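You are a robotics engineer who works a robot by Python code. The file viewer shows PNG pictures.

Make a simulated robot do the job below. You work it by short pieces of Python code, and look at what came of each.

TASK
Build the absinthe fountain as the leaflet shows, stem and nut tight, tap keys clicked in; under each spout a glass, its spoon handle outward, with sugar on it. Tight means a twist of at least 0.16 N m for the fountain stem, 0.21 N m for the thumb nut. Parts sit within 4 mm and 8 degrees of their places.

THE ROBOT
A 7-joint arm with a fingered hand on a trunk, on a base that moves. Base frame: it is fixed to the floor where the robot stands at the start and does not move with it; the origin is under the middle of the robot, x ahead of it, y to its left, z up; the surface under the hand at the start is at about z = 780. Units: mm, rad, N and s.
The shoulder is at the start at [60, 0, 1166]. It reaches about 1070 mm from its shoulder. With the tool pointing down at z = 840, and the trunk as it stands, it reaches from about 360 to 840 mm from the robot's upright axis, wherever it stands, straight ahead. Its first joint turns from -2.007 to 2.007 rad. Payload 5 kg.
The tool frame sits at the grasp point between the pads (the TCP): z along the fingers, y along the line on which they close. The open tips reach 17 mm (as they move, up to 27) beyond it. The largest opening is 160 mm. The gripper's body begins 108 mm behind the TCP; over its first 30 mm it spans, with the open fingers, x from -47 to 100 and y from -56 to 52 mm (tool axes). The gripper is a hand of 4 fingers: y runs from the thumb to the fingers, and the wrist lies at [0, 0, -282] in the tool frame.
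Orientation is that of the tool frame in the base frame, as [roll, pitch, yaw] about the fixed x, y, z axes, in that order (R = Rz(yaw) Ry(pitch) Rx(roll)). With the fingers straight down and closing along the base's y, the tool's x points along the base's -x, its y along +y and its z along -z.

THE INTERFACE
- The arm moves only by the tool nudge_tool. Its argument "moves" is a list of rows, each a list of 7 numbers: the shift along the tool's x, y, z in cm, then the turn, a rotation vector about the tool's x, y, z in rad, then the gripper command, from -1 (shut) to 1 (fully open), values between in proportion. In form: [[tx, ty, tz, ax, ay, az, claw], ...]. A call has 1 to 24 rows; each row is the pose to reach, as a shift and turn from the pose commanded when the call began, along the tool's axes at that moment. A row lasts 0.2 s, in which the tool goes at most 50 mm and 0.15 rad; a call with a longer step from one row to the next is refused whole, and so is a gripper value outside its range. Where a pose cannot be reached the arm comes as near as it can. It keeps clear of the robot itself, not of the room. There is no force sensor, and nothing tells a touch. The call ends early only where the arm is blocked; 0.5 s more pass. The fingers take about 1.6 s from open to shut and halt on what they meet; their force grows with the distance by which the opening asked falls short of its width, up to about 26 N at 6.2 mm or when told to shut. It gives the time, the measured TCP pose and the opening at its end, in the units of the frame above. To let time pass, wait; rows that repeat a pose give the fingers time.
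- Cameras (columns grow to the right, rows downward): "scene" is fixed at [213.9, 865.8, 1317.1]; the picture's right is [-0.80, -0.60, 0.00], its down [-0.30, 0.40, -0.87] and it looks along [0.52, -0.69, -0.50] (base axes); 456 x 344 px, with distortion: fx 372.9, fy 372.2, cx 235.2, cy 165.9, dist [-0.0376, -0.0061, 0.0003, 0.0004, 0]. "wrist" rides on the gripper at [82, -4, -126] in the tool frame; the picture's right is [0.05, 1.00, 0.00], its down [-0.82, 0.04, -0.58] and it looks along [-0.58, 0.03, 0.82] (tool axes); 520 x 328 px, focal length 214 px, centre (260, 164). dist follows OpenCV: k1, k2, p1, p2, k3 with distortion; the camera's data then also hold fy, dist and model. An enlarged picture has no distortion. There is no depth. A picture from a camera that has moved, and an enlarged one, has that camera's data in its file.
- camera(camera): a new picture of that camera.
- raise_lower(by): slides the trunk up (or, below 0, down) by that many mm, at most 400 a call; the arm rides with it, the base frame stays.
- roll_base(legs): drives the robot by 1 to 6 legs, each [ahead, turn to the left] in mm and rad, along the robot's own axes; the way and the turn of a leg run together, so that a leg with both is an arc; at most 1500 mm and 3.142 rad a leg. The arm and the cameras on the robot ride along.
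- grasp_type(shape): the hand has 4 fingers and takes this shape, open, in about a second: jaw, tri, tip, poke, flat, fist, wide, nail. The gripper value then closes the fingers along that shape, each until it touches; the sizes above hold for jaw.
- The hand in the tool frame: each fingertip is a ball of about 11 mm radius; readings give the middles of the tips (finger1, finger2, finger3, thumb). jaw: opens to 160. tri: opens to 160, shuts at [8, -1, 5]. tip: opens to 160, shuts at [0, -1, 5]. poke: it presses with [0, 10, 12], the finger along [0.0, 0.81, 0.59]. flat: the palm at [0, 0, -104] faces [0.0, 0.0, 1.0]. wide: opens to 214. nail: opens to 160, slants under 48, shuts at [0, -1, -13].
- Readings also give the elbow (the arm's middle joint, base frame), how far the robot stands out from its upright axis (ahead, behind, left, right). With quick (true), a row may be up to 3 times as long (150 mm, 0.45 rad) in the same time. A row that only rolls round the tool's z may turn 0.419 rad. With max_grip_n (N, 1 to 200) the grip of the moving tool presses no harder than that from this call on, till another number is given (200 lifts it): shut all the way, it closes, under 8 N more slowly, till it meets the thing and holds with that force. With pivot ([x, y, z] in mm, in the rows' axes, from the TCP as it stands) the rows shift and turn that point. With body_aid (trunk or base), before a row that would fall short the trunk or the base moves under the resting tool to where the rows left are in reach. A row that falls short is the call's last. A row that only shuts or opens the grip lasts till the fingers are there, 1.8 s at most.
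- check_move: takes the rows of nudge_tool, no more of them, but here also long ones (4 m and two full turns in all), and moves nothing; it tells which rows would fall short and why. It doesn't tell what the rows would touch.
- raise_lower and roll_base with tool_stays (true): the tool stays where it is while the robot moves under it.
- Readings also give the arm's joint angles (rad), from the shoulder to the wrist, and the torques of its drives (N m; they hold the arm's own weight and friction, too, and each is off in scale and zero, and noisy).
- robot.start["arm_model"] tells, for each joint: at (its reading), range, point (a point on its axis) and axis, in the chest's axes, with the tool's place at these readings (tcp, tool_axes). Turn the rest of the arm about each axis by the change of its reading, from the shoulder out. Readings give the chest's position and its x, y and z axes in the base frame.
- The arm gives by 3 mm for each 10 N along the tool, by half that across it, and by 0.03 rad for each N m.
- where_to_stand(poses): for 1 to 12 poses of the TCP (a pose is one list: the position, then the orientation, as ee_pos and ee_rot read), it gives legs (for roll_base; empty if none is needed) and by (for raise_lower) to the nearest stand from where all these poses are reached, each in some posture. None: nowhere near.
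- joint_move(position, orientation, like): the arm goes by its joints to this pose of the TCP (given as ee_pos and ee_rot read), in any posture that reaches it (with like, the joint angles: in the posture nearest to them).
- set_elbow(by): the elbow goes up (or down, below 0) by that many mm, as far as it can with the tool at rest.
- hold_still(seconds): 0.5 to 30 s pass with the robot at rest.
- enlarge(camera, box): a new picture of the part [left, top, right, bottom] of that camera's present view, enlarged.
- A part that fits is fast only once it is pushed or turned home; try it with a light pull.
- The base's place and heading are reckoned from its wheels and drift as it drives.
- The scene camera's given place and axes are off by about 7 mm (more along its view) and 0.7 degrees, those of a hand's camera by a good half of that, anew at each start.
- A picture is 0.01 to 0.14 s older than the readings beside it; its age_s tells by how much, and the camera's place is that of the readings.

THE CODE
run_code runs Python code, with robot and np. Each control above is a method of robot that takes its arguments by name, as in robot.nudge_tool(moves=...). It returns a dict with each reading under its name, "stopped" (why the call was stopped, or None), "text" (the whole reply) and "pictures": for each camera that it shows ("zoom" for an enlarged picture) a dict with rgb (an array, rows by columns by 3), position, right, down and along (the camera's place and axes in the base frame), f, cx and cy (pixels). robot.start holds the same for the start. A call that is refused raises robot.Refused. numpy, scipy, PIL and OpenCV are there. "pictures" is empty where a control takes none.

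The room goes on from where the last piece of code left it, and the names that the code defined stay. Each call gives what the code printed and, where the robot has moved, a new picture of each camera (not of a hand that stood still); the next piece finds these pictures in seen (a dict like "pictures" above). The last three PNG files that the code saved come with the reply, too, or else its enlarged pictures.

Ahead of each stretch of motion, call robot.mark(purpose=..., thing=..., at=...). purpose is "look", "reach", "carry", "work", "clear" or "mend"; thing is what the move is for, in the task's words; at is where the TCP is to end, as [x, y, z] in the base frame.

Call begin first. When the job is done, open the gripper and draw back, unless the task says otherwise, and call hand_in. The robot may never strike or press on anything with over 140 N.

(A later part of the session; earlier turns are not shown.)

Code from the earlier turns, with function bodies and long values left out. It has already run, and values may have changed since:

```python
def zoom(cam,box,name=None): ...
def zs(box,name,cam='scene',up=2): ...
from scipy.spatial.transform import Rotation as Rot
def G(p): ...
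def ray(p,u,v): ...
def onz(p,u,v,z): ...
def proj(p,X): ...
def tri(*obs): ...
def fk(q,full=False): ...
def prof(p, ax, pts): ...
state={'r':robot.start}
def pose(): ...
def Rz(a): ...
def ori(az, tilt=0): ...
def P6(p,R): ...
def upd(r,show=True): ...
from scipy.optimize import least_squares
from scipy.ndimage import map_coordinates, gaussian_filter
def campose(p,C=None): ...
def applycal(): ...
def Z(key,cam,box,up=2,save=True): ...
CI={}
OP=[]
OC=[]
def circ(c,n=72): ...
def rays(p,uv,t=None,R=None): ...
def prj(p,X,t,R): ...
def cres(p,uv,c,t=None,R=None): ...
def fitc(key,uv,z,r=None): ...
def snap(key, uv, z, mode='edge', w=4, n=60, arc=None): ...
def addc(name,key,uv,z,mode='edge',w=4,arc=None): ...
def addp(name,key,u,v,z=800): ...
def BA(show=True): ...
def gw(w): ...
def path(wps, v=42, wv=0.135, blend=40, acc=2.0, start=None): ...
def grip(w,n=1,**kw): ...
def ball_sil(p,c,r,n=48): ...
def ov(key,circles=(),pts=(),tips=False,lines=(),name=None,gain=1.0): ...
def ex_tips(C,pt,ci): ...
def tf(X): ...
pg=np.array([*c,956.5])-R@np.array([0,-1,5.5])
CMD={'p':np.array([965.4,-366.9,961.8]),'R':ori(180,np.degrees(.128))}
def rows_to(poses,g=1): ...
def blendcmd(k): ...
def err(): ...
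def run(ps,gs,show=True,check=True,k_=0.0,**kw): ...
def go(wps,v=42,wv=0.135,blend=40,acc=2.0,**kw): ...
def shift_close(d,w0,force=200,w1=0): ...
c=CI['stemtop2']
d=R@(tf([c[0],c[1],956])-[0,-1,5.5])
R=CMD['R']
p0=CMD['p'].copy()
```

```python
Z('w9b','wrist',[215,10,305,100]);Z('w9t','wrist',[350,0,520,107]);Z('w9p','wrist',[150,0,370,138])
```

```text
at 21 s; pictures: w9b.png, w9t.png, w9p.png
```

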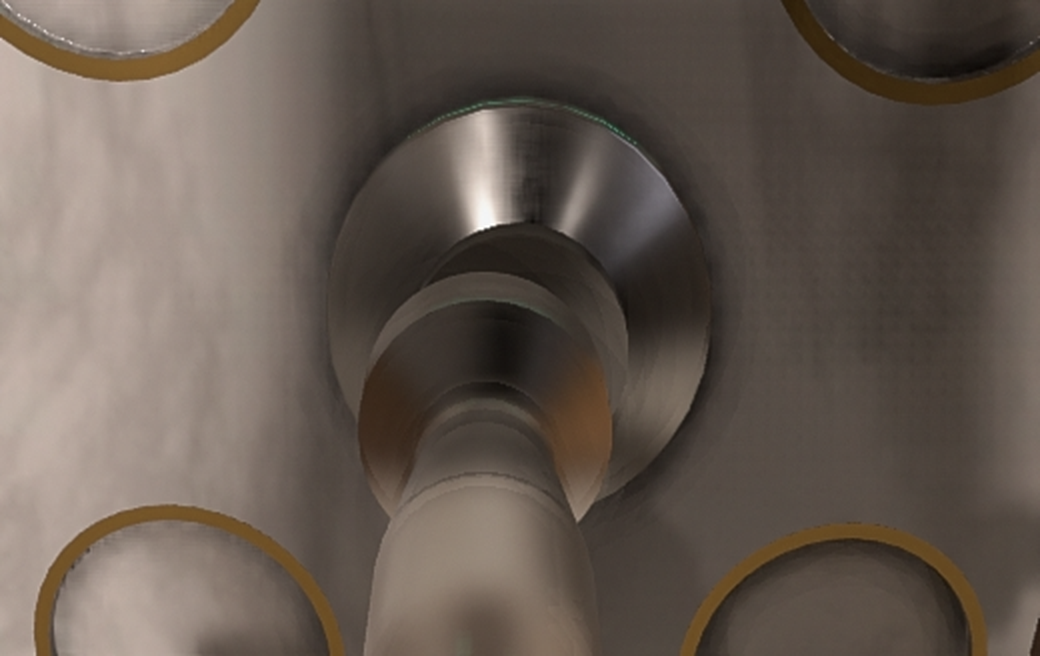

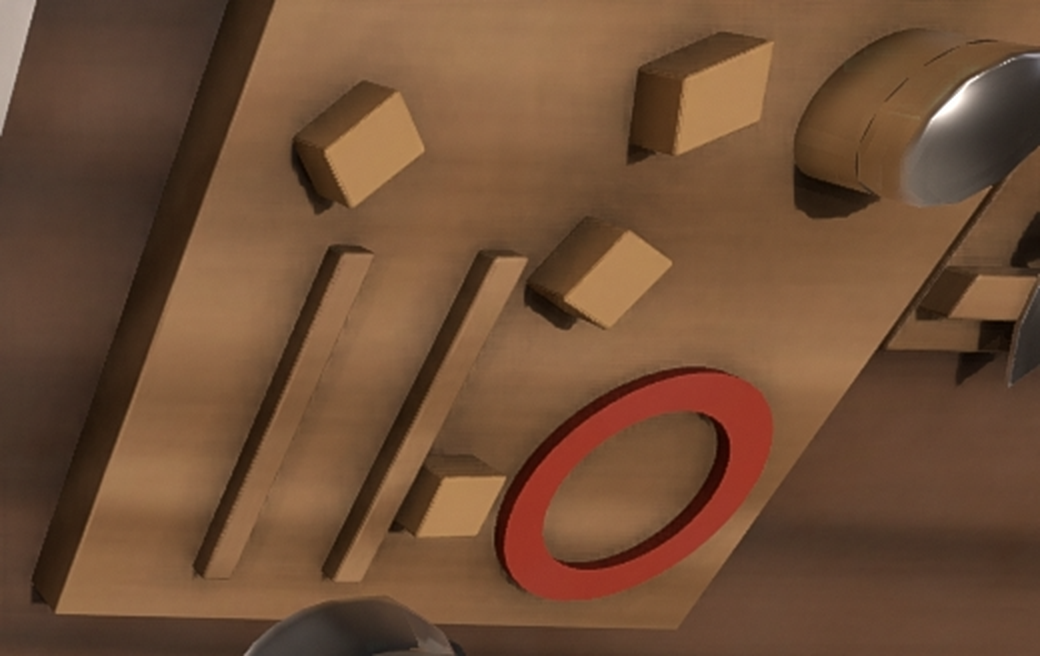

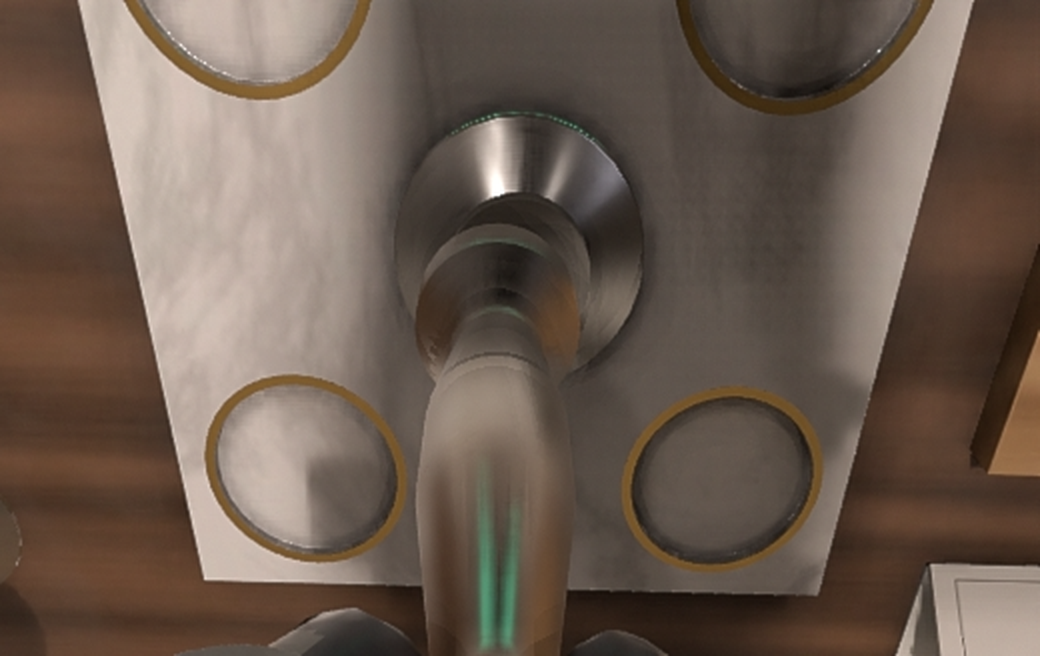

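```python
addc('rBR','w9p',[(210,455),(298,379),(402,485),(322,557)],802,'gold',9)
addc('rBL','w9p',[(627,490),(738,391),(818,465),(705,566)],802,'gold',9)
addc('rFR','w9p',CI['rFR'],802,'gold',14);addc('rFL','w9p',CI['rFL'],802,'gold',14)
addp('cBR','w9p',203,580);addp('cBL','w9p',819,595);addp('cBR','s9b',202,178);addp('stud','s9b',435,368)
addc('boss','s9b',[(313,437),(430,385),(551,441),(432,487),(360,478),(500,480)],826,'edge',4,arc=lambda u,v:abs(u-435)>28 or v>460)
addc('boss','w1_base',[(470,215),(520,128),(598,108),(644,165),(590,260),(520,289)],826,'edge',4)
addc('boss','w9b',[(428,280),(470,237),(525,223),(590,252),(620,300),(628,345)],826,'raw')
# tray features
addp('tBR','w9t',55,612);addp('tBR','s_tray',322,49)
addp('tBL','w9t',676,629)
addp('tFR','w_tray',638,98);addp('tFR','s_tray',915,262)
addc('gasket','w9t',[(506,530),(590,412),(705,372),(773,425),(690,555),(570,600)],808,'edge',4,arc=lambda u,v:(v-480)+(u-635)*.8>-20)
addc('gasket','s_tray',[(40,272),(150,214),(249,268),(140,331)],808,'edge',3,arc=lambda u,v:v<285)
addc('gasketI','w9t',[(543,530),(600,440),(690,412),(728,455),(670,540),(585,570)],808,'edge',4)
BA()
a=fitc('s9b',[(350,258),(375,288),(420,305),(470,309),(530,303),(570,288),(588,264)],862,22);print('foot bottom scene',a)
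a2=fitc('w9b',[(370,360),(395,310),(440,280),(487,272),(540,286),(585,330),(606,380)],862,22);print('foot bottom wrist',a2)
```

```text
rBR w9p [777.737 -76.484 802.     35.267] 60 rms 0.18
rBL w9p [773.673  78.174 802.     35.228] 60 rms 0.31
rFR w9p [623.446 -80.892 802.     35.301] 20 rms 0.13
rFL w9p [618.883  73.693 802.     35.464] 22 rms 0.23
boss s9b [700.335  -3.317 826.     21.946] 53 rms 0.30
boss w1_base [699.119  -4.289 826.     22.126] 32 rms 1.06
boss w9b [696.146  -1.058 826.     21.02 ] 6 rms 0.61
gasket w9t [719.741 313.553 808.     30.01 ] 35 rms 0.32
gasket s_tray [721.298 310.937 808.     29.952] 35 rms 0.29
gasketI w9t [719.726 313.417 808.     20.989] 60 rms 0.23
  pt lidtip s_lid [2.149 1.724]
  pt lidtip w_base [1.231 5.106]
  pt tFR w_tray [0.279 3.116]
  ci g1 w_man 1.29
  ci g1 s_man 2.13
  ci jar w1_L 1.23
  ci rBL w9p 1.58
  ci boss s9b 1.9
  ci boss w1_base 2.39
  ci boss w9b 4.85
cost 172.7 wrist [ 0.933  2.25  -0.356] [-0.476  1.785 -0.852] sd [0.839 0.796 1.753] [1.487 1.772 1.597] 
scene [ 5.96   6.051 10.675] [-2.89  11.129  0.221] e0 [-1.255 -1.663  0.001]
cFR [ 577.5 -130.8  800. ]
cBR [ 827.  -122.5  800.4]
cFL [569.6 120.6 800.3]
cBL [819.8 127.7 799.1]
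stud [698.4  -1.  838.7]
lidtip [951.    7.1 838.3]
stemtip [ 965.1 -368.5 1006.4]
sk_a [ 693.2 -311.7  828.1]
sk_b [ 699.9 -421.9  828.1]
sk_c [ 582.2 -318.5  828.5]
sk_d [ 589.7 -429.2  827.6]
tcBR [1035.6 -460.4  780.3]
tBR [762.7 175.8 801.7]
tBL [758.2 358.  800. ]
tFR [544.5 171.2 802.3]
rFR [623.4 -81.8 799.9  35.9]
rFL [618.7  73.5 799.2  35.8]
rBL [774.2  79.2 800.3  35.5]
rBR [779.1 -76.8 800.2  35.6]
g1 [ 599.4 -224.9  915.1   38. ]
g2 [ 715.5 -221.6  914.7   37.6]
g3 [ 818.6 -234.4  914.8   38.1]
g4 [ 961.  -249.5  915.    37.9]
jar [ 818.3 -365.1  940.5   44.9]
stemtop [ 965.  -368.6  980.4   20. ]
stemtop2 [ 965.1 -367.9  981.4   19.7]
boss [698.8  -2.7 824.1  22.4]
gasket [718.7 313.5 806.7  30. ]
gasketI [718.4 312.3 808.   20.9]
foot bottom scene [701.022 -15.398 854.771  22.   ]
foot bottom wrist [697.622  -7.46  858.273  22.   ]
at 21 s; pictures: none, as the robot has not moved
```

```python
import inspect
def joint(obs,c0,r=None,z=None):
    def f(x):
        c=np.array(x); 
        e=[cres(G(k),np.array(uv,float),c)/np.sqrt(max(1,len(uv)/8)) for k,uv in obs]
        return np.r_[np.concatenate(e),(c[3]-r)*20 if r else 0,(c[2]-z)*20 if z else 0]
    s=least_squares(f,c0,loss='soft_l1');print('fit',s.x.round(2),'rms',[round(float(np.sqrt((cres(G(k),np.array(uv,float),s.x)**2).mean())),2) for k,uv in obs]);return s.x
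pb,_=snap('w9b',[(435,270),(470,237),(525,223),(590,252),(620,300),(628,345)],824,'edge',4,n=120,arc=lambda u,v:v<265 or (u>600 and v<350))
OC[:]=[o for o in OC if o[:2] not in(('boss','w9b'),('boss','w1_base'))];OC.append(('boss','w9b',pb))
OP[:]=[o for o in OP if o[:2]!=('lidtip','w_base')]
ps_=[o[2] for o in OC if o[:2]==('boss','s9b')][0]
boss=joint([('w9b',pb),('s9b',ps_)],CI['boss'])
f1,_=snap('s9b',[(350,258),(375,288),(420,305),(470,309),(530,303),(570,288),(588,264)],858,'edge',4,n=120,arc=lambda u,v:v>272)
f2,_=snap('w9b',[(370,360),(395,310),(440,280),(487,272),(540,286),(585,330),(606,380)],858,'edge',4,n=120,arc=lambda u,v:v<350)
foot=joint([('s9b',f1),('w9b',f2)],[699,-7,858,22])
t1,tc=snap('w9',[(384,510),(500,437),(614,515),(430,578),(560,582)],1058,'edge',4,arc=lambda u,v:abs(u-498)>40 or v<500)
top=fitc('w9',t1,1058,r=20.0);print('top',top,'pose',pose()[0])
ov('w9b',circles=[boss,foot,CI['rBL'],CI['rBR'],CI['rFL'],CI['rFR']],gain=1.3);ov('s9b',circles=[boss,foot],gain=1.3);ov('w9',circles=[top],tips=True)
```

```text
fit [697.98  -1.77 824.74  22.39] rms [1.62, 2.43]
fit [697.23  -7.51 858.58  21.82] rms [0.47, 0.47]
top [ 700.131   -3.835 1058.81    20.   ] pose [ 697.    -0.7 1037.9]
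at 21 s; pictures: w9b.png, s9b.png, w9.png
```

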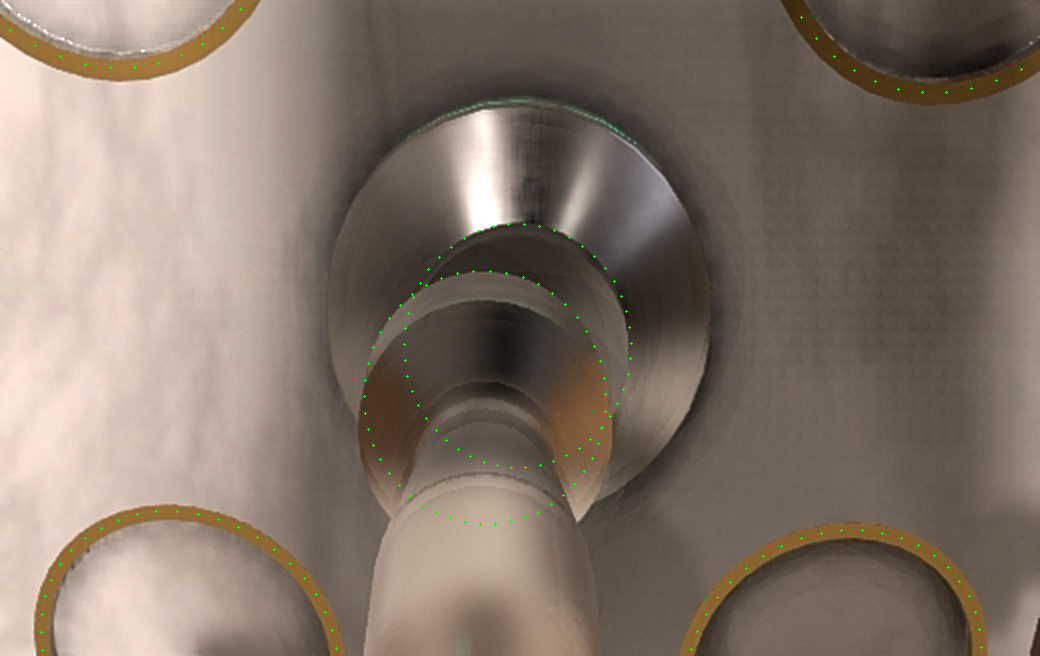

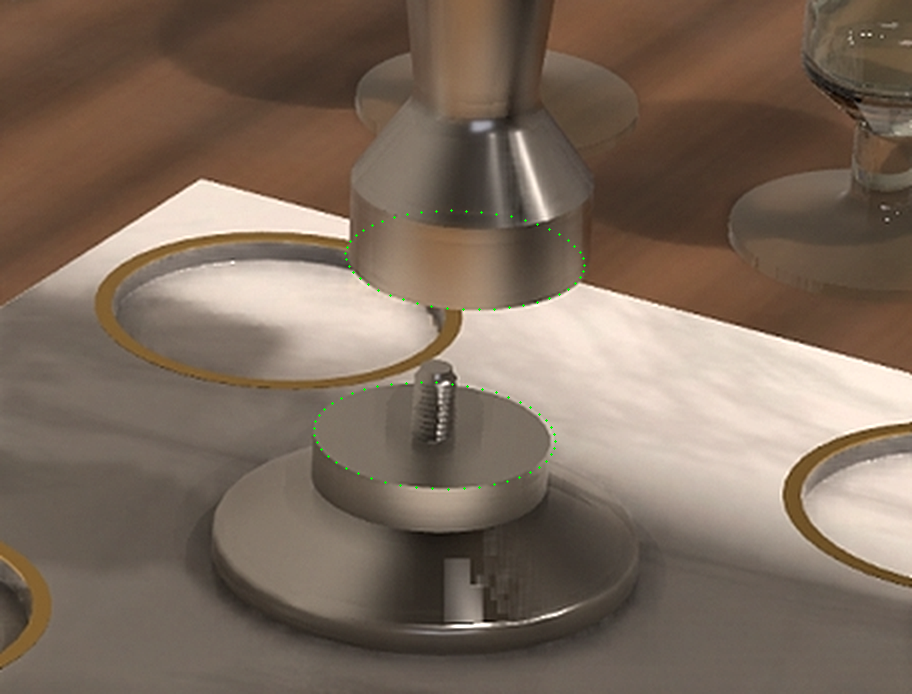

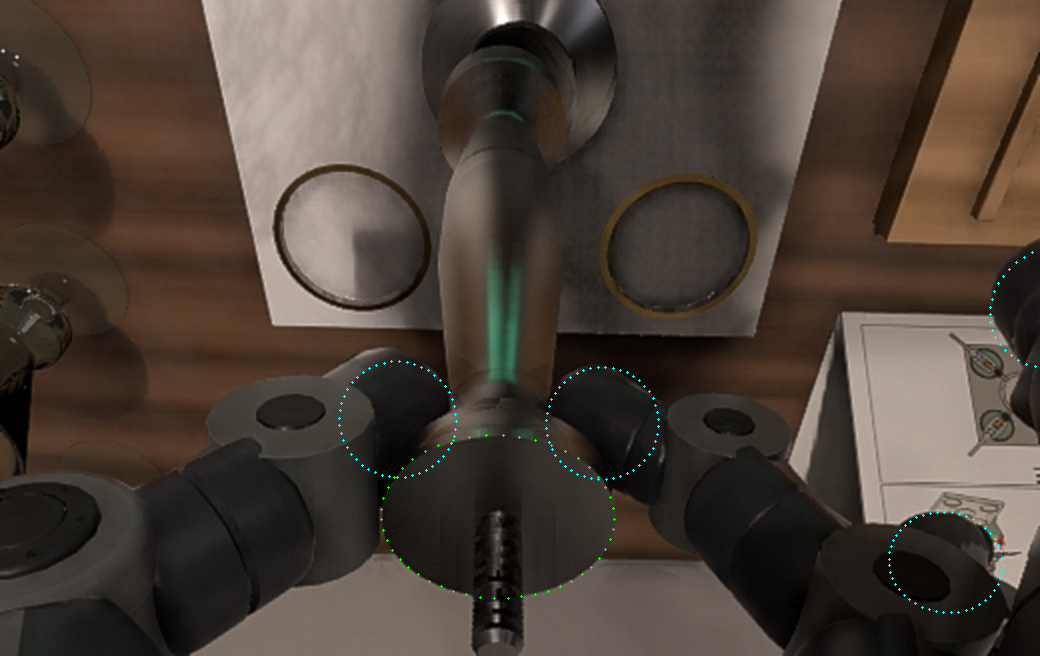

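```python
AX=np.array([698.4,-1.7])
def align(a,b=(0,0,1)):
    a=np.array(a,float)/np.linalg.norm(a);b=np.array(b,float);v=np.cross(a,b);return Rot.from_rotvec(v/ (np.linalg.norm(v)+1e-12)*np.arctan2(np.linalg.norm(v),a@b)).as_matrix()
pm,Rm=pose();Rc=align(top[:3]-foot[:3]);f_t=Rm.T@(foot[:3]-pm)
Rn=Rc@Rm;pn=np.array([*AX,842.5])-Rn@f_t;print(f_t,pn)
robot.mark(purpose='carry',thing='fountain stem',at=pn.tolist())
go([(pn+CMD['p']-pm,Rc@CMD['R'])],v=8)
Z('w10b','wrist',[215,10,305,100]);Z('s10b','scene',[250,112,300,156]);Z('w10','wrist',[205,130,305,220],save=False)
```

```text
[ 22.997  -6.706 177.84 ] [ 695.571    1.819 1021.89 ]
t 22.4 stop None pos [ 694.9    2.2 1021.8] rot [3.127, 0.142, -3.137] w 21.4 
 q [0.072, 0.436, 0.072, 2.379, -0.131, 0.213, -1.564] tq [0.35, -18.03, 0.48, -7.15, -0.1, -0.38, 0.07] 
 tips [[29.3, 94.7, 4.3], [-0.5, 16.6, 6.2], [-30.1, 95.5, 3.9], [0.2, -22.9, 2.8]] elbow [492.2, -13.7, 1658.6] chest [233.5, -0.3, 1326.9] base [233.6, 1.4, 0.004] out [506.0, 302.0, 345.0, 345.0]
 err [-1.7 -0.3 -0.2] [-4.  0.  7.]
at 22 s; pictures: scene, wrist, w10b.png, s10b.png
```

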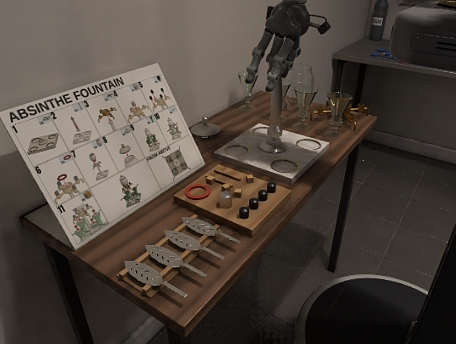

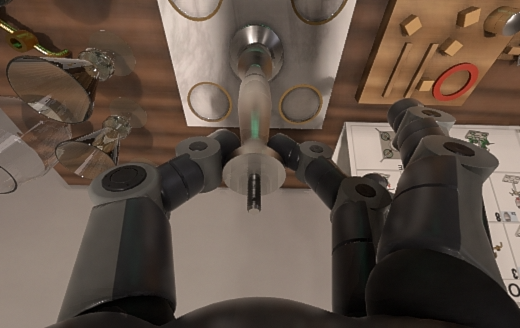

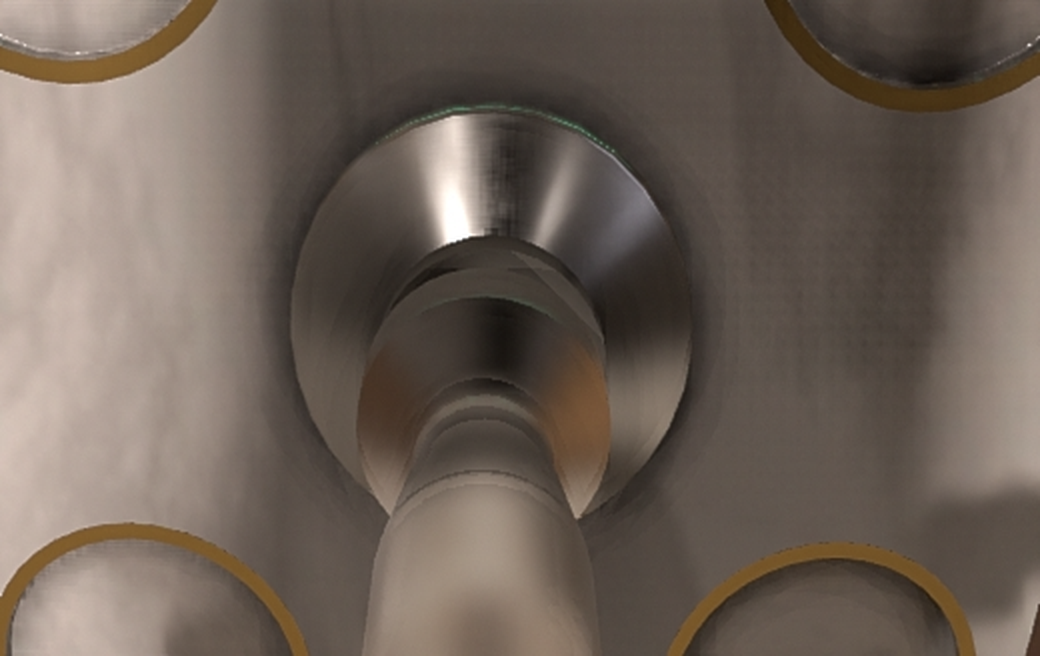

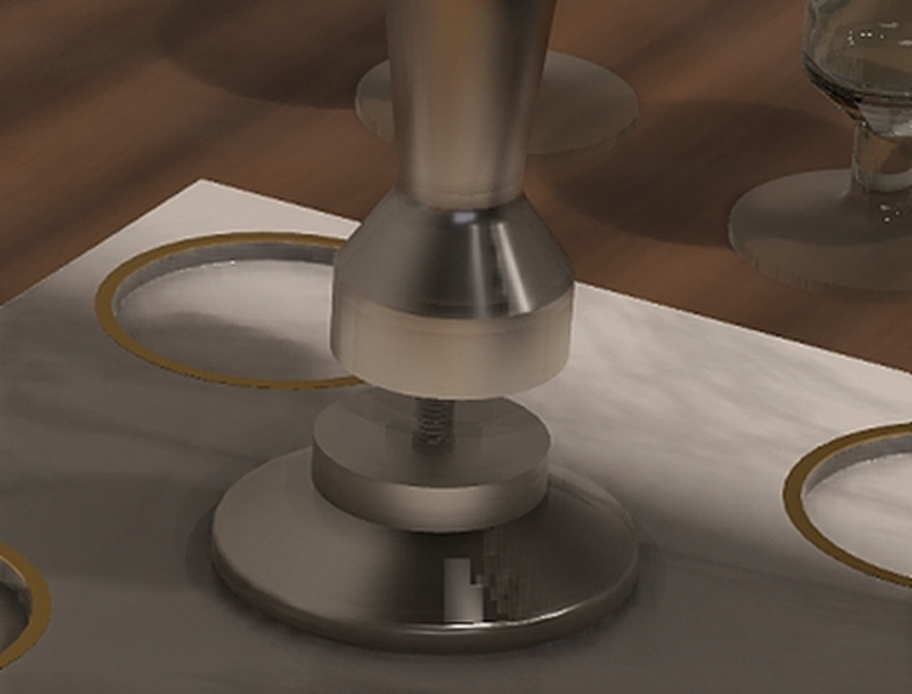

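```python
def hv(key,u,v,c):
    # lateral miss (mm, + = picture right) of pixel from the vertical line through c
    o,d=ray(key,u,v);n=np.array([d[1],-d[0]]);n/=np.linalg.norm(n);return float((o[:2]-np.array(c[:2]))@n),n
f1,_=snap('s10b',[(331,350),(355,378),(400,394),(450,399),(510,393),(550,378),(570,355)],842,'edge',4,n=120,arc=lambda u,v:v>362)
f2,_=snap('w10b',[(368,355),(393,306),(438,276),(485,268),(538,282),(583,326),(604,376)],842,'edge',4,n=120,arc=lambda u,v:v<350)
foot=joint([('s10b',f1),('w10b',f2)],[699,-2,842,22],r=22)
b2,_=snap('w10b',[(392,305),(420,265),(455,243),(492,236),(540,247),(580,285),(600,325)],824,'edge',4,n=120,arc=lambda u,v:v<290)
print(fitc('w10b',b2,824.3),fitc('w10b',f2,842.5));boss=joint([('s9b',ps_),('w10b',b2)],[699,-2,824,22],r=22)
for k,a,b,v in [('s10b',331,571,345),('s10b',313,550,440)]: print(np.mean([hv(k,a,v-3,AX)[0],hv(k,b,v+3,AX)[0]]),hv(k,a,v,AX)[1])
pm,Rm=pose();print('predicted foot',pm+Rm@f_t)
for n in ['rBR','rBL','rFR','rFL']: print(snap('w10b',CI[n],800,'gold',18)[1])
```

```text
fit [697.6   -2.49 842.57  21.96] rms [1.82, 0.7]
[696.759  -1.252 824.3    21.591] [697.925  -2.395 842.5    22.137]
fit [697.44  -0.99 825.16  22.24] rms [2.44, 1.36]
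2.292481145864084 [-0.861 -0.509]
-0.17368486502237523 [-0.859 -0.511]
predicted foot [697.333  -1.899 842.417]
[779.46  -77.151 800.     35.757]
[775.285  79.263 800.     35.835]
[623.223 -81.546 800.     35.84 ]
[618.826  74.653 800.     35.761]
at 22 s; pictures: none, as the robot has not moved
```

```python
p0=CMD['p'].copy();R=CMD['R']
run([(p0+[1.8,1.2,-.5],R),(p0+[1.9,1.2,-2],R),(p0+[1.9,1.2,-4],R),(p0+[1.9,1.2,-6],R),(p0+[1.9,1.2,-8],R)],[-1]*5)
Z('w11b','wrist',[215,10,305,100]);Z('s11b','scene',[250,112,300,156]);Z('w11','wrist',[205,130,305,220])
```

```text
t 23.6 stop None pos [ 697.7    2.3 1013.6] rot [3.127, 0.142, -3.137] w 21.4 
 q [0.065, 0.461, 0.066, 2.372, -0.129, 0.194, -1.553] tq [-1.0, -19.25, -0.07, -6.54, 0.19, -0.4, 0.21] 
 tips [[29.3, 94.7, 4.3], [-0.5, 16.6, 6.2], [-30.1, 95.5, 3.9], [0.2, -22.9, 2.8]] elbow [498.3, -12.0, 1656.6] chest [233.5, -0.5, 1326.9] base [233.6, 1.4, 0.004] out [508.0, 302.0, 345.0, 345.0]
 err [-0.8 -1.4 -0.4] [-4.  0.  7.]
at 24 s; pictures: scene, wrist, w11b.png, s11b.png, w11.png
```

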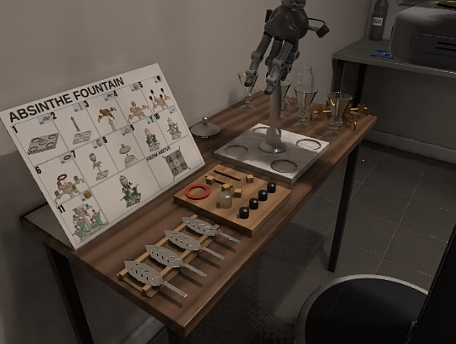

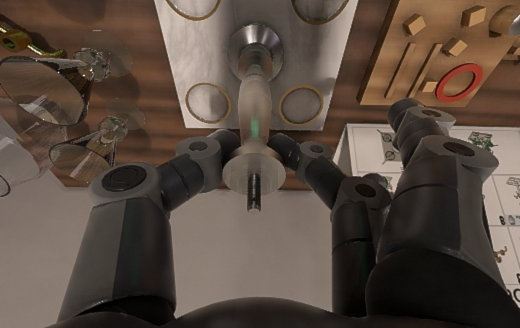

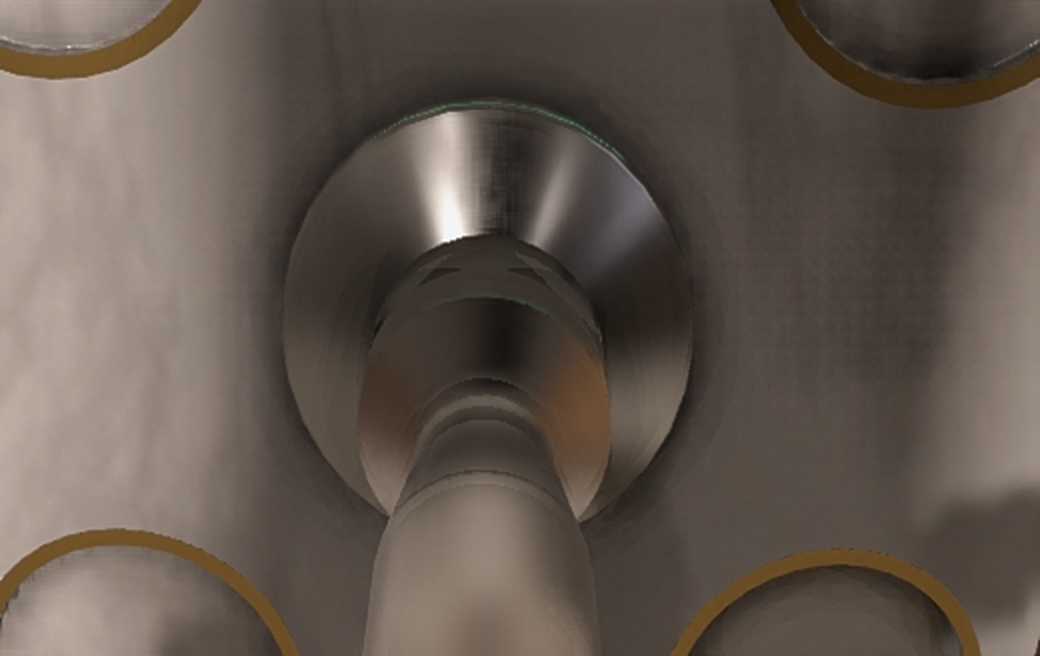

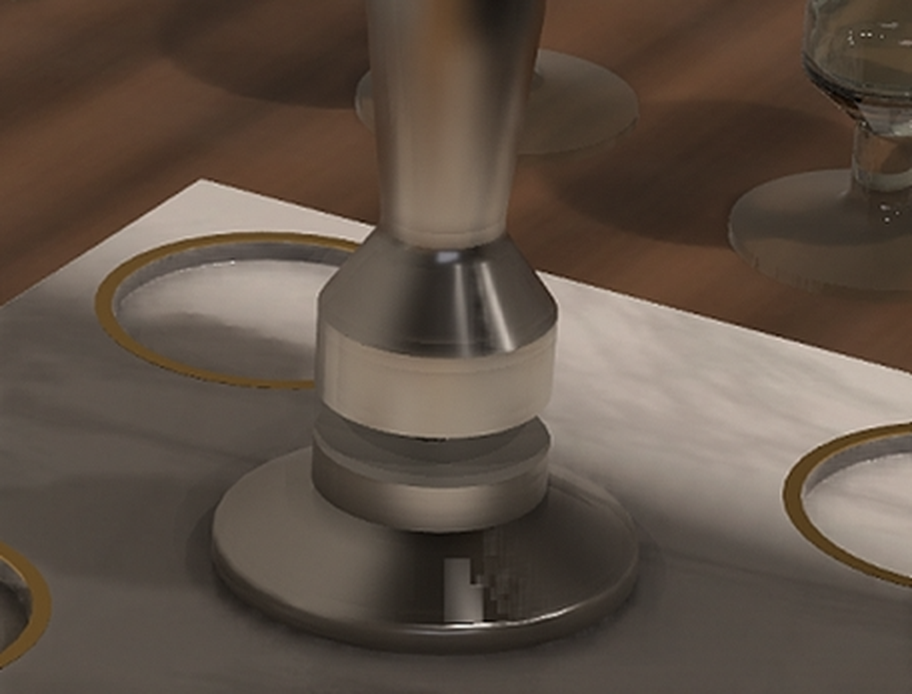

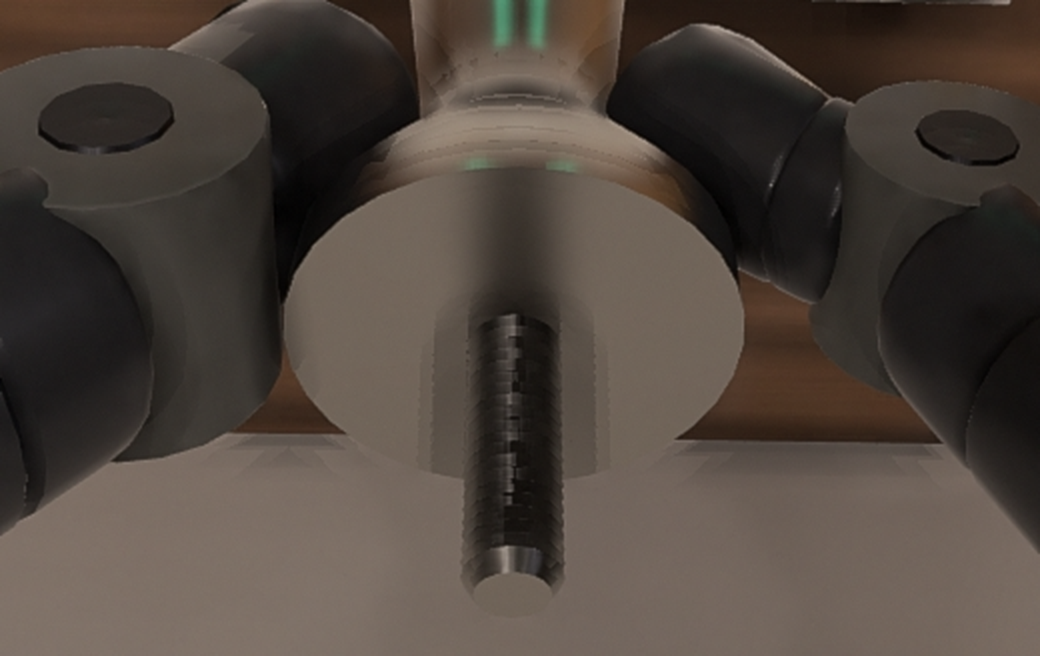

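```python
p0=CMD['p'].copy();R=CMD['R']
run([(p0+[0,0.3,-2*i],R) for i in range(1,5)],[-1]*4)
def edgev(key,u0,u1,v0,v1):
    im=G(key)['rgb'].astype(float).sum(2)[v0:v1,u0:u1].mean(1);g=np.gradient(gaussian_filter(im,1));idx=[i for i in range(1,len(g)-1) if abs(g[i])>=abs(g[i-1]) and abs(g[i])>abs(g[i+1]) and abs(g[i])>4]
    return [(v0+i,round(g[i])) for i in idx]
Z('s12b','scene',[250,112,300,156]);Z('w12','wrist',[205,130,305,220])
for k in ['s10b','s11b','s12b']: print(edgev(k,425,445,380,500))
```

```text
t 24.7 stop None pos [ 697.4    1.9 1007.5] rot [3.127, 0.145, -3.141] w 21.7 
 q [0.063, 0.478, 0.065, 2.372, -0.126, 0.169, -1.543] tq [-0.25, -16.05, 1.49, -4.4, 0.08, -0.18, 0.09] 
 tips [[29.3, 94.7, 4.3], [0.9, 15.4, 4.5], [-30.1, 95.5, 3.9], [0.7, -24.1, 3.7]] elbow [504.5, -12.2, 1653.4] chest [231.8, -0.6, 1327.1] base [233.6, 1.4, 0.002] out [507.0, 302.0, 345.0, 345.0]
 err [-1.1 -2.1  1.5] [-4. -3.  3.]
[(394, 6), (398, -66), (406, 7), (409, -9), (412, 5), (415, -7), (418, 9), (421, -7), (424, 10), (428, -13), (431, 15), (434, -15), (438, 7), (444, -8), (488, 59), (492, -10)]
[(433, 10), (437, -84), (442, 28), (445, -7), (464, 11), (477, 9), (488, 42), (492, -8)]
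[(383, 50), (390, 5), (397, -5), (458, 6), (463, -67), (467, 7), (488, 70), (492, -9)]
at 25 s; pictures: scene, wrist, s12b.png, w12.png
```

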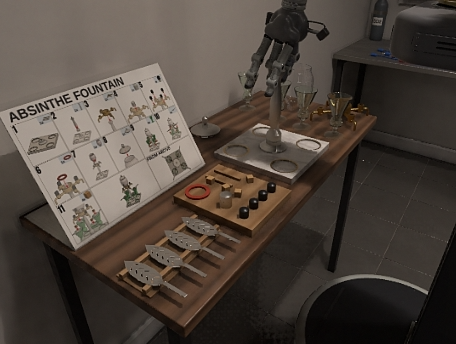

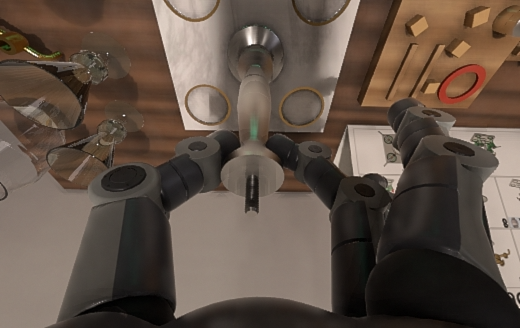

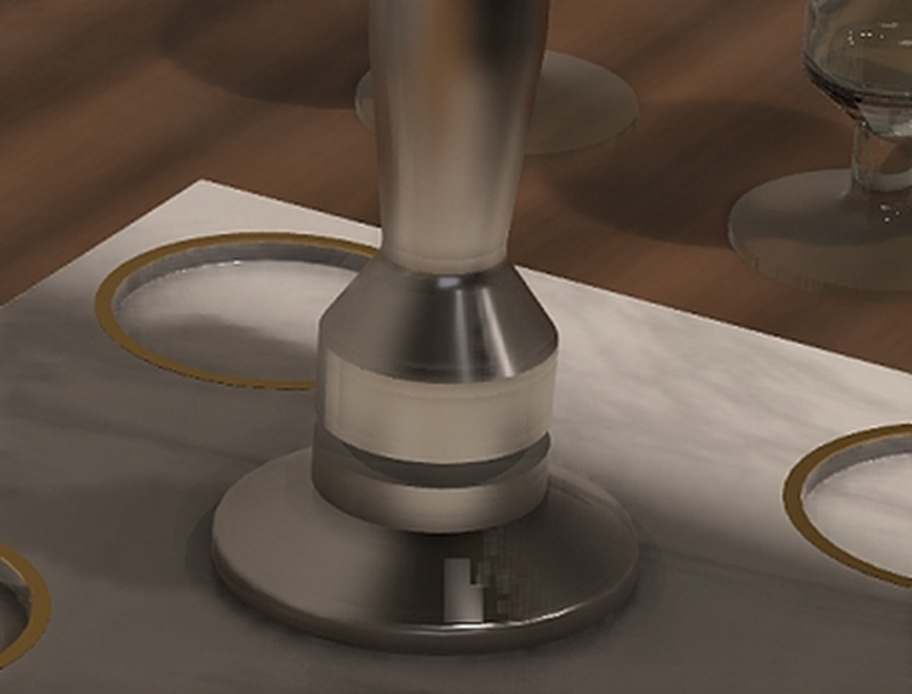

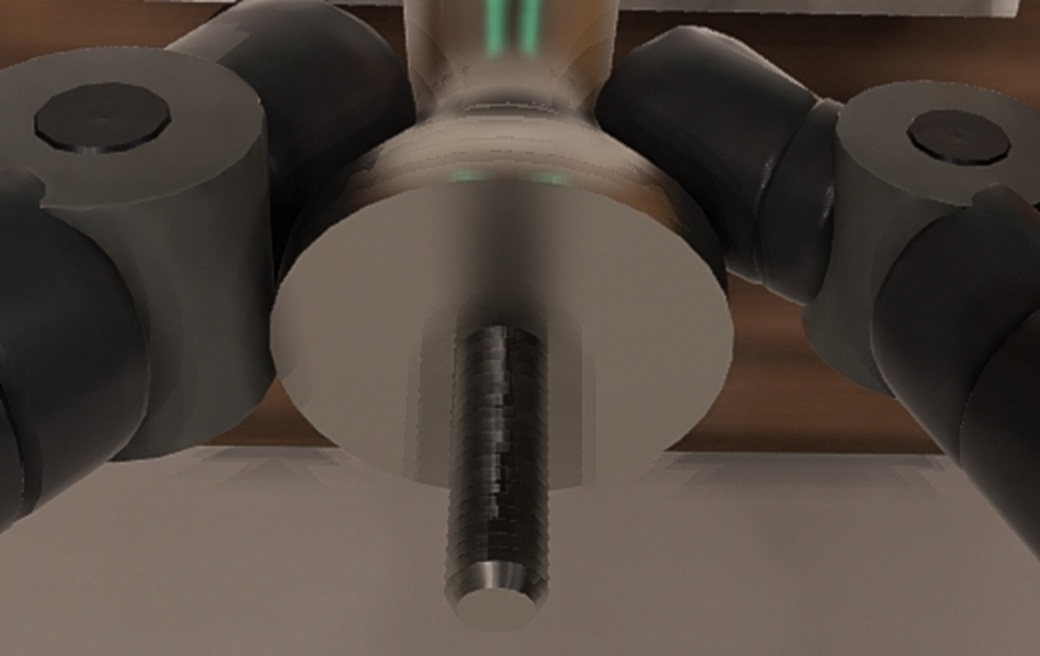

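```python
def stemtop(key,z):
    t1,_=snap(key,[(272,325),(505,180),(733,335),(370,462),(640,465)],z,'edge',12,arc=lambda u,v:abs(u-500)>100 or v<300);return fitc(key,t1,z,r=20.0)
top=stemtop('w12',1030);print(top, tf(top))
def turn_path(ang,dz,axis,off=(0,0),step=.14,acc=2.0):
    # clockwise from above by ang about the vertical through axis
    n=int(np.ceil(abs(ang)/step+acc));t=np.arange(n)+.5;vel=np.minimum(1,np.minimum(t,n-t)/acc);s=np.cumsum(vel)/vel.sum()
    c=np.array([*axis,0.]);out=[]
    for x in s:
        Q=Rz(-ang*x);out.append((c+Q@(CMD['p']-c+np.array([*off,0])*min(1,x*6))+[0,0,dz*x],Q@CMD['R']))
    return out
e=err()[0];print(e)
for ang in (3.0,4.0,4.4):
    ps=turn_path(ang,-1,AX,step=ang/20);print(ang,robot.check_move(moves=rows_to(ps[:12],-1))['text'][:80])
```

```text
[ 698.267   -0.757 1031.708   20.   ] [ -4.354  -2.31  -23.865]
[-1.1 -2.1  1.5]
3.0 every row is in reach
fingertips at the last pose, as now bent (base frame): [[8
4.0 every row is in reach
fingertips at the last pose, as now bent (base frame): [[7
4.4 every row is in reach
fingertips at the last pose, as now bent (base frame): [[7
at 25 s; pictures: scene, wrist
```

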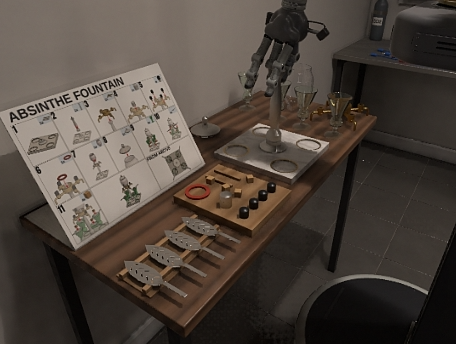

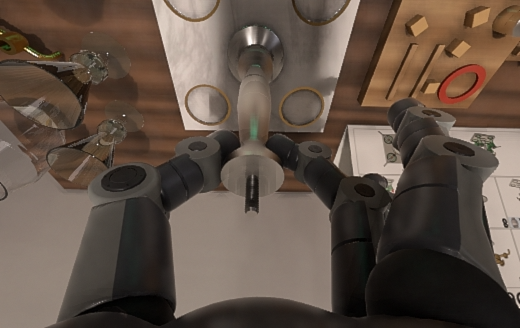

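```python
CMD['p']=CMD['p']+[-1.1,-1.2,-.2];CMD['R']=Rot.from_rotvec([-.003,-.001,.003]).as_matrix()@CMD['R']
robot.mark(purpose='work',thing='fountain stem',at=[698,-2,1005])
ps=turn_path(3.0,-.3,AX);print(len(ps));run(ps,[-1]*len(ps))
Z('s13b','scene',[250,112,300,156]);Z('w13','wrist',[205,130,305,220],save=False);Z('w13p','wrist',[150,0,370,138]);print(edgev('s13b',425,445,380,500))
```

```text
24
t 29.7 stop None pos [ 704.2   -2.5 1006.4] rot [3.125, 0.138, 0.141] w 20.3 
 q [-0.777, 0.845, -0.901, 2.121, 0.648, 0.937, 0.452] tq [2.34, -16.21, -9.57, 0.16, -2.03, -0.27, 0.11] 
 tips [[29.3, 94.7, 4.3], [0.1, 15.5, 5.4], [-30.1, 95.5, 3.9], [0.7, -24.1, 3.7]] elbow [534.1, 192.9, 1566.0] chest [233.9, 0.7, 1327.0] base [233.6, 1.4, 0.004] out [597.0, 302.0, 345.0, 345.0]
 err [4.1 3.5 0.9] [-0. -6. -1.]
[(386, 36), (393, 5), (401, -7), (405, 5), (466, -64), (470, 6), (488, 76), (492, -9)]
at 30 s; pictures: scene, wrist, s13b.png, w13p.png
```

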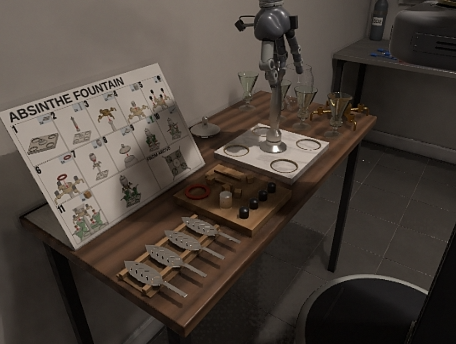

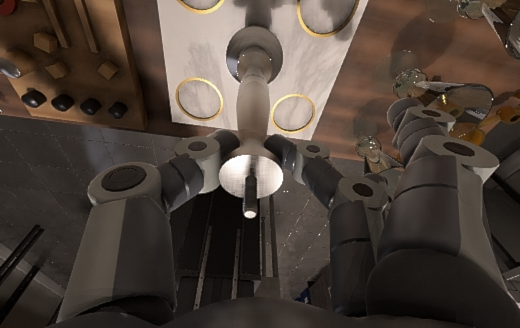

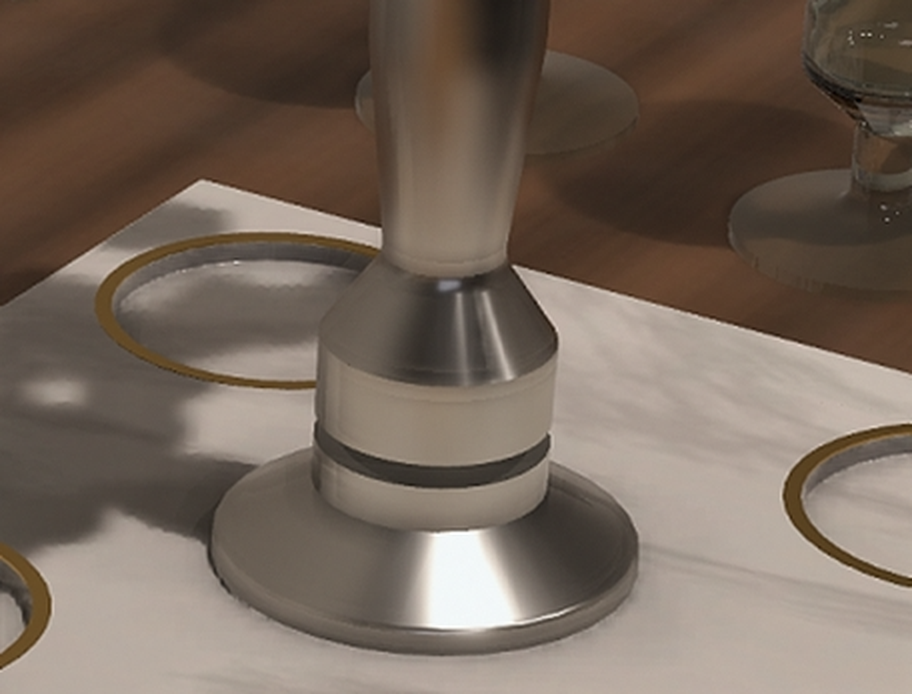

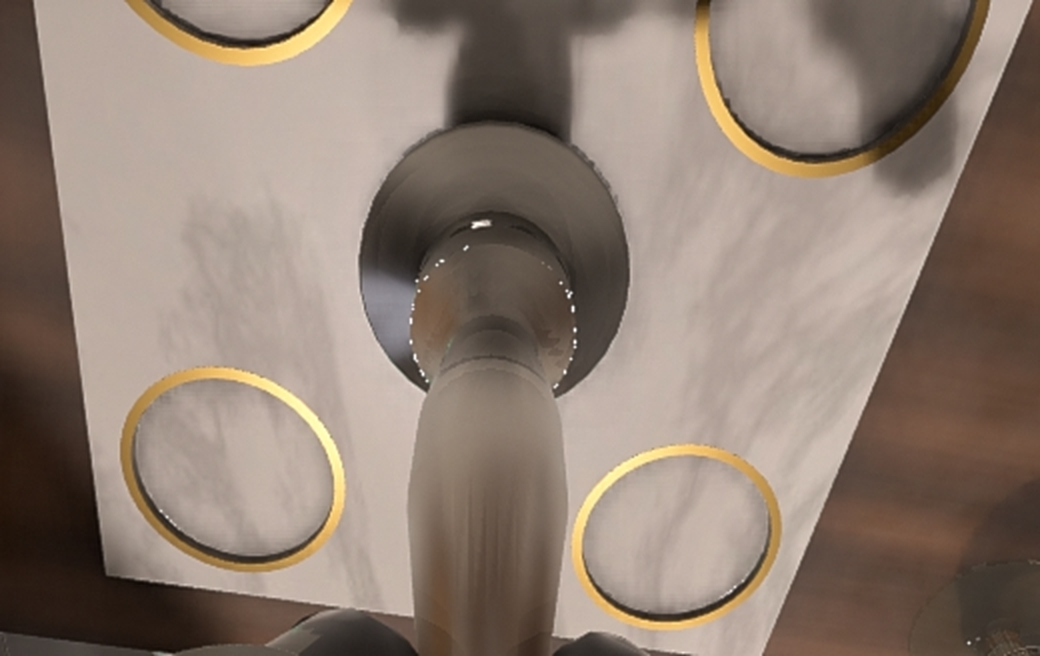

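```python
addc('rFL','w13p',[(126,455),(212,372),(339,485),(248,566)],800,'gold',9)
addc('rFR','w13p',[(578,545),(690,450),(775,525),(660,625)],800,'gold',9)
addc('rBR','w13p',[(701,30),(735,135),(812,170),(900,138),(978,20)],800,'gold',9)
addc('rBL','w13p',[(138,3),(190,47),(248,59),(305,42),(342,3)],800,'gold',9)
addp('cFL','w13p',106,574)
top13=stemtop('w13',1031);print('top',top13,tf(top13))
top12=top.copy()
OC.append(('stemtop3','w12',snap('w12',top12,1031.7,'edge',5,arc=lambda u,v:abs(u-500)>100 or v<300)[0]));OC.append(('stemtop3','w13',snap('w13',top13,top13[2],'edge',5,arc=lambda u,v:abs(u-500)>100 or v<300)[0]));CI['stemtop3']=top13.copy()
BA()
```

```text
rFL w13p [622.12   77.758 800.     35.34 ] 56 rms 0.45
rFR w13p [626.25  -78.227 800.     35.283] 55 rms 0.68
rBR w13p [781.706 -74.383 800.     35.656] 24 rms 0.29
rBL w13p [778.153  81.635 800.     36.032] 11 rms 0.35
top [ 701.635    1.541 1030.633   20.   ] [ -5.286  -3.966 -23.801]
  pt lidtip w2_R [0.731 4.048]
  pt tFR w_tray [0.27 2.93]
  ci g1 w_man 1.28
  ci g1 s_man 2.09
  ci jar w1_L 1.21
  ci boss s9b 2.02
  ci boss w9b 1.56
cost 129.0 wrist [1.779 2.098 1.461] [-1.857  2.888 -1.586] sd [0.377 0.766 0.957] [1.201 1.461 1.266] 
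scene [ 4.617  5.103 10.911] [-4.345 10.656  1.029] e0 [-0.526 -0.892 -0.001]
cFR [ 579.  -129.8  798.9]
cBR [ 828.5 -121.5  799.3]
cFL [571.5 121.3 799.2]
cBL [821.  129.2 798.7]
stud [700.   -0.4 837.6]
lidtip [952.3   8.4 837.6]
stemtip [ 966.4 -367.5 1005. ]
sk_a [ 695.  -310.8  826.6]
sk_b [ 701.9 -421.3  825.8]
sk_c [ 583.6 -317.3  827.2]
sk_d [ 591.2 -428.   826.1]
tcBR [1037.  -458.9  779.6]
tBR [764.  177.2 801.4]
tBL [759.6 358.9 800. ]
tFR [546.2 171.9 801.5]
rFR [624.9 -80.4 798.9  35.7]
rFL [620.1  75.3 798.9  35.6]
rBL [775.8  80.1 799.1  35.5]
rBR [780.6 -75.9 799.   35.6]
g1 [ 600.7 -223.8  914.    37.9]
g2 [ 716.9 -220.8  913.4   37.6]
g3 [ 820.  -233.5  913.6   38.1]
g4 [ 962.5 -248.5  913.8   37.9]
jar [ 819.8 -364.1  939.    44.9]
stemtop [ 966.4 -367.5  979.    20. ]
stemtop2 [ 965.  -366.8  981.4   19.5]
boss [699.1  -0.1 824.3  22.3]
gasket [720.2 314.7 806.4  30. ]
gasketI [719.8 313.3 808.   20.9]
stemtop3 [ 700.1   -0.2 1029.3   20.1]
at 30 s; pictures: none, as the robot has not moved
```

```python
AX=np.array([700.3,-0.2])
for ang in (2.4,2.8):
    ps=turn_path(ang,-.6,AX,off=(3.7,3.2));print(ang,len(ps),robot.check_move(moves=rows_to(ps,-1))['text'][:200])
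ps=turn_path(2.4,-.6,AX,off=(3.7,3.2));run(ps,[-1]*len(ps))
Z('s14b','scene',[250,112,300,156],save=False);print(edgev('s14b',425,445,380,500));Z('w14p','wrist',[150,0,370,138]);Z('w14','wrist',[205,130,305,220],save=False)
```

```text
2.4 20 every row is in reach
fingertips at the last pose, as now bent (base frame): [[604.0, 37.0, 998.0], [684.0, 9.0, 1000.0], [641.0, 83.0, 1007.0], [714.0, -15.0, 1001.0]]
2.8 22 every row is in reach
fingertips at the last pose, as now bent (base frame): [[626.0, 71.0, 998.0], [689.0, 15.0, 1000.0], [678.0, 99.0, 1007.0], [707.0, -20.0, 1002.0]]
t 34.0 stop None pos [ 696.4   -1.  1005.7] rot [3.119, 0.141, -2.261] w 20.1 
 q [-0.983, 1.14, -1.244, 2.314, 1.183, 1.351, 2.166] tq [-1.64, -17.21, -10.67, -1.88, 0.08, 1.07, 0.07] 
 tips [[29.3, 94.7, 4.3], [-0.3, 15.0, 5.4], [-30.1, 95.5, 3.9], [0.7, -24.1, 3.7]] elbow [521.8, 273.7, 1480.2] chest [233.4, -3.1, 1326.6] base [233.6, 1.4, 0.004] out [531.0, 302.0, 360.0, 345.0]
 err [ 0.4 -0.4  0.8] [ 3.  7. -3.]
[(382, 9), (388, 50), (394, 6), (403, -6), (407, 4), (464, 11), (468, -82), (472, 10), (483, -5), (488, 73), (492, -9)]
at 34 s; pictures: scene, wrist, w14p.png
```

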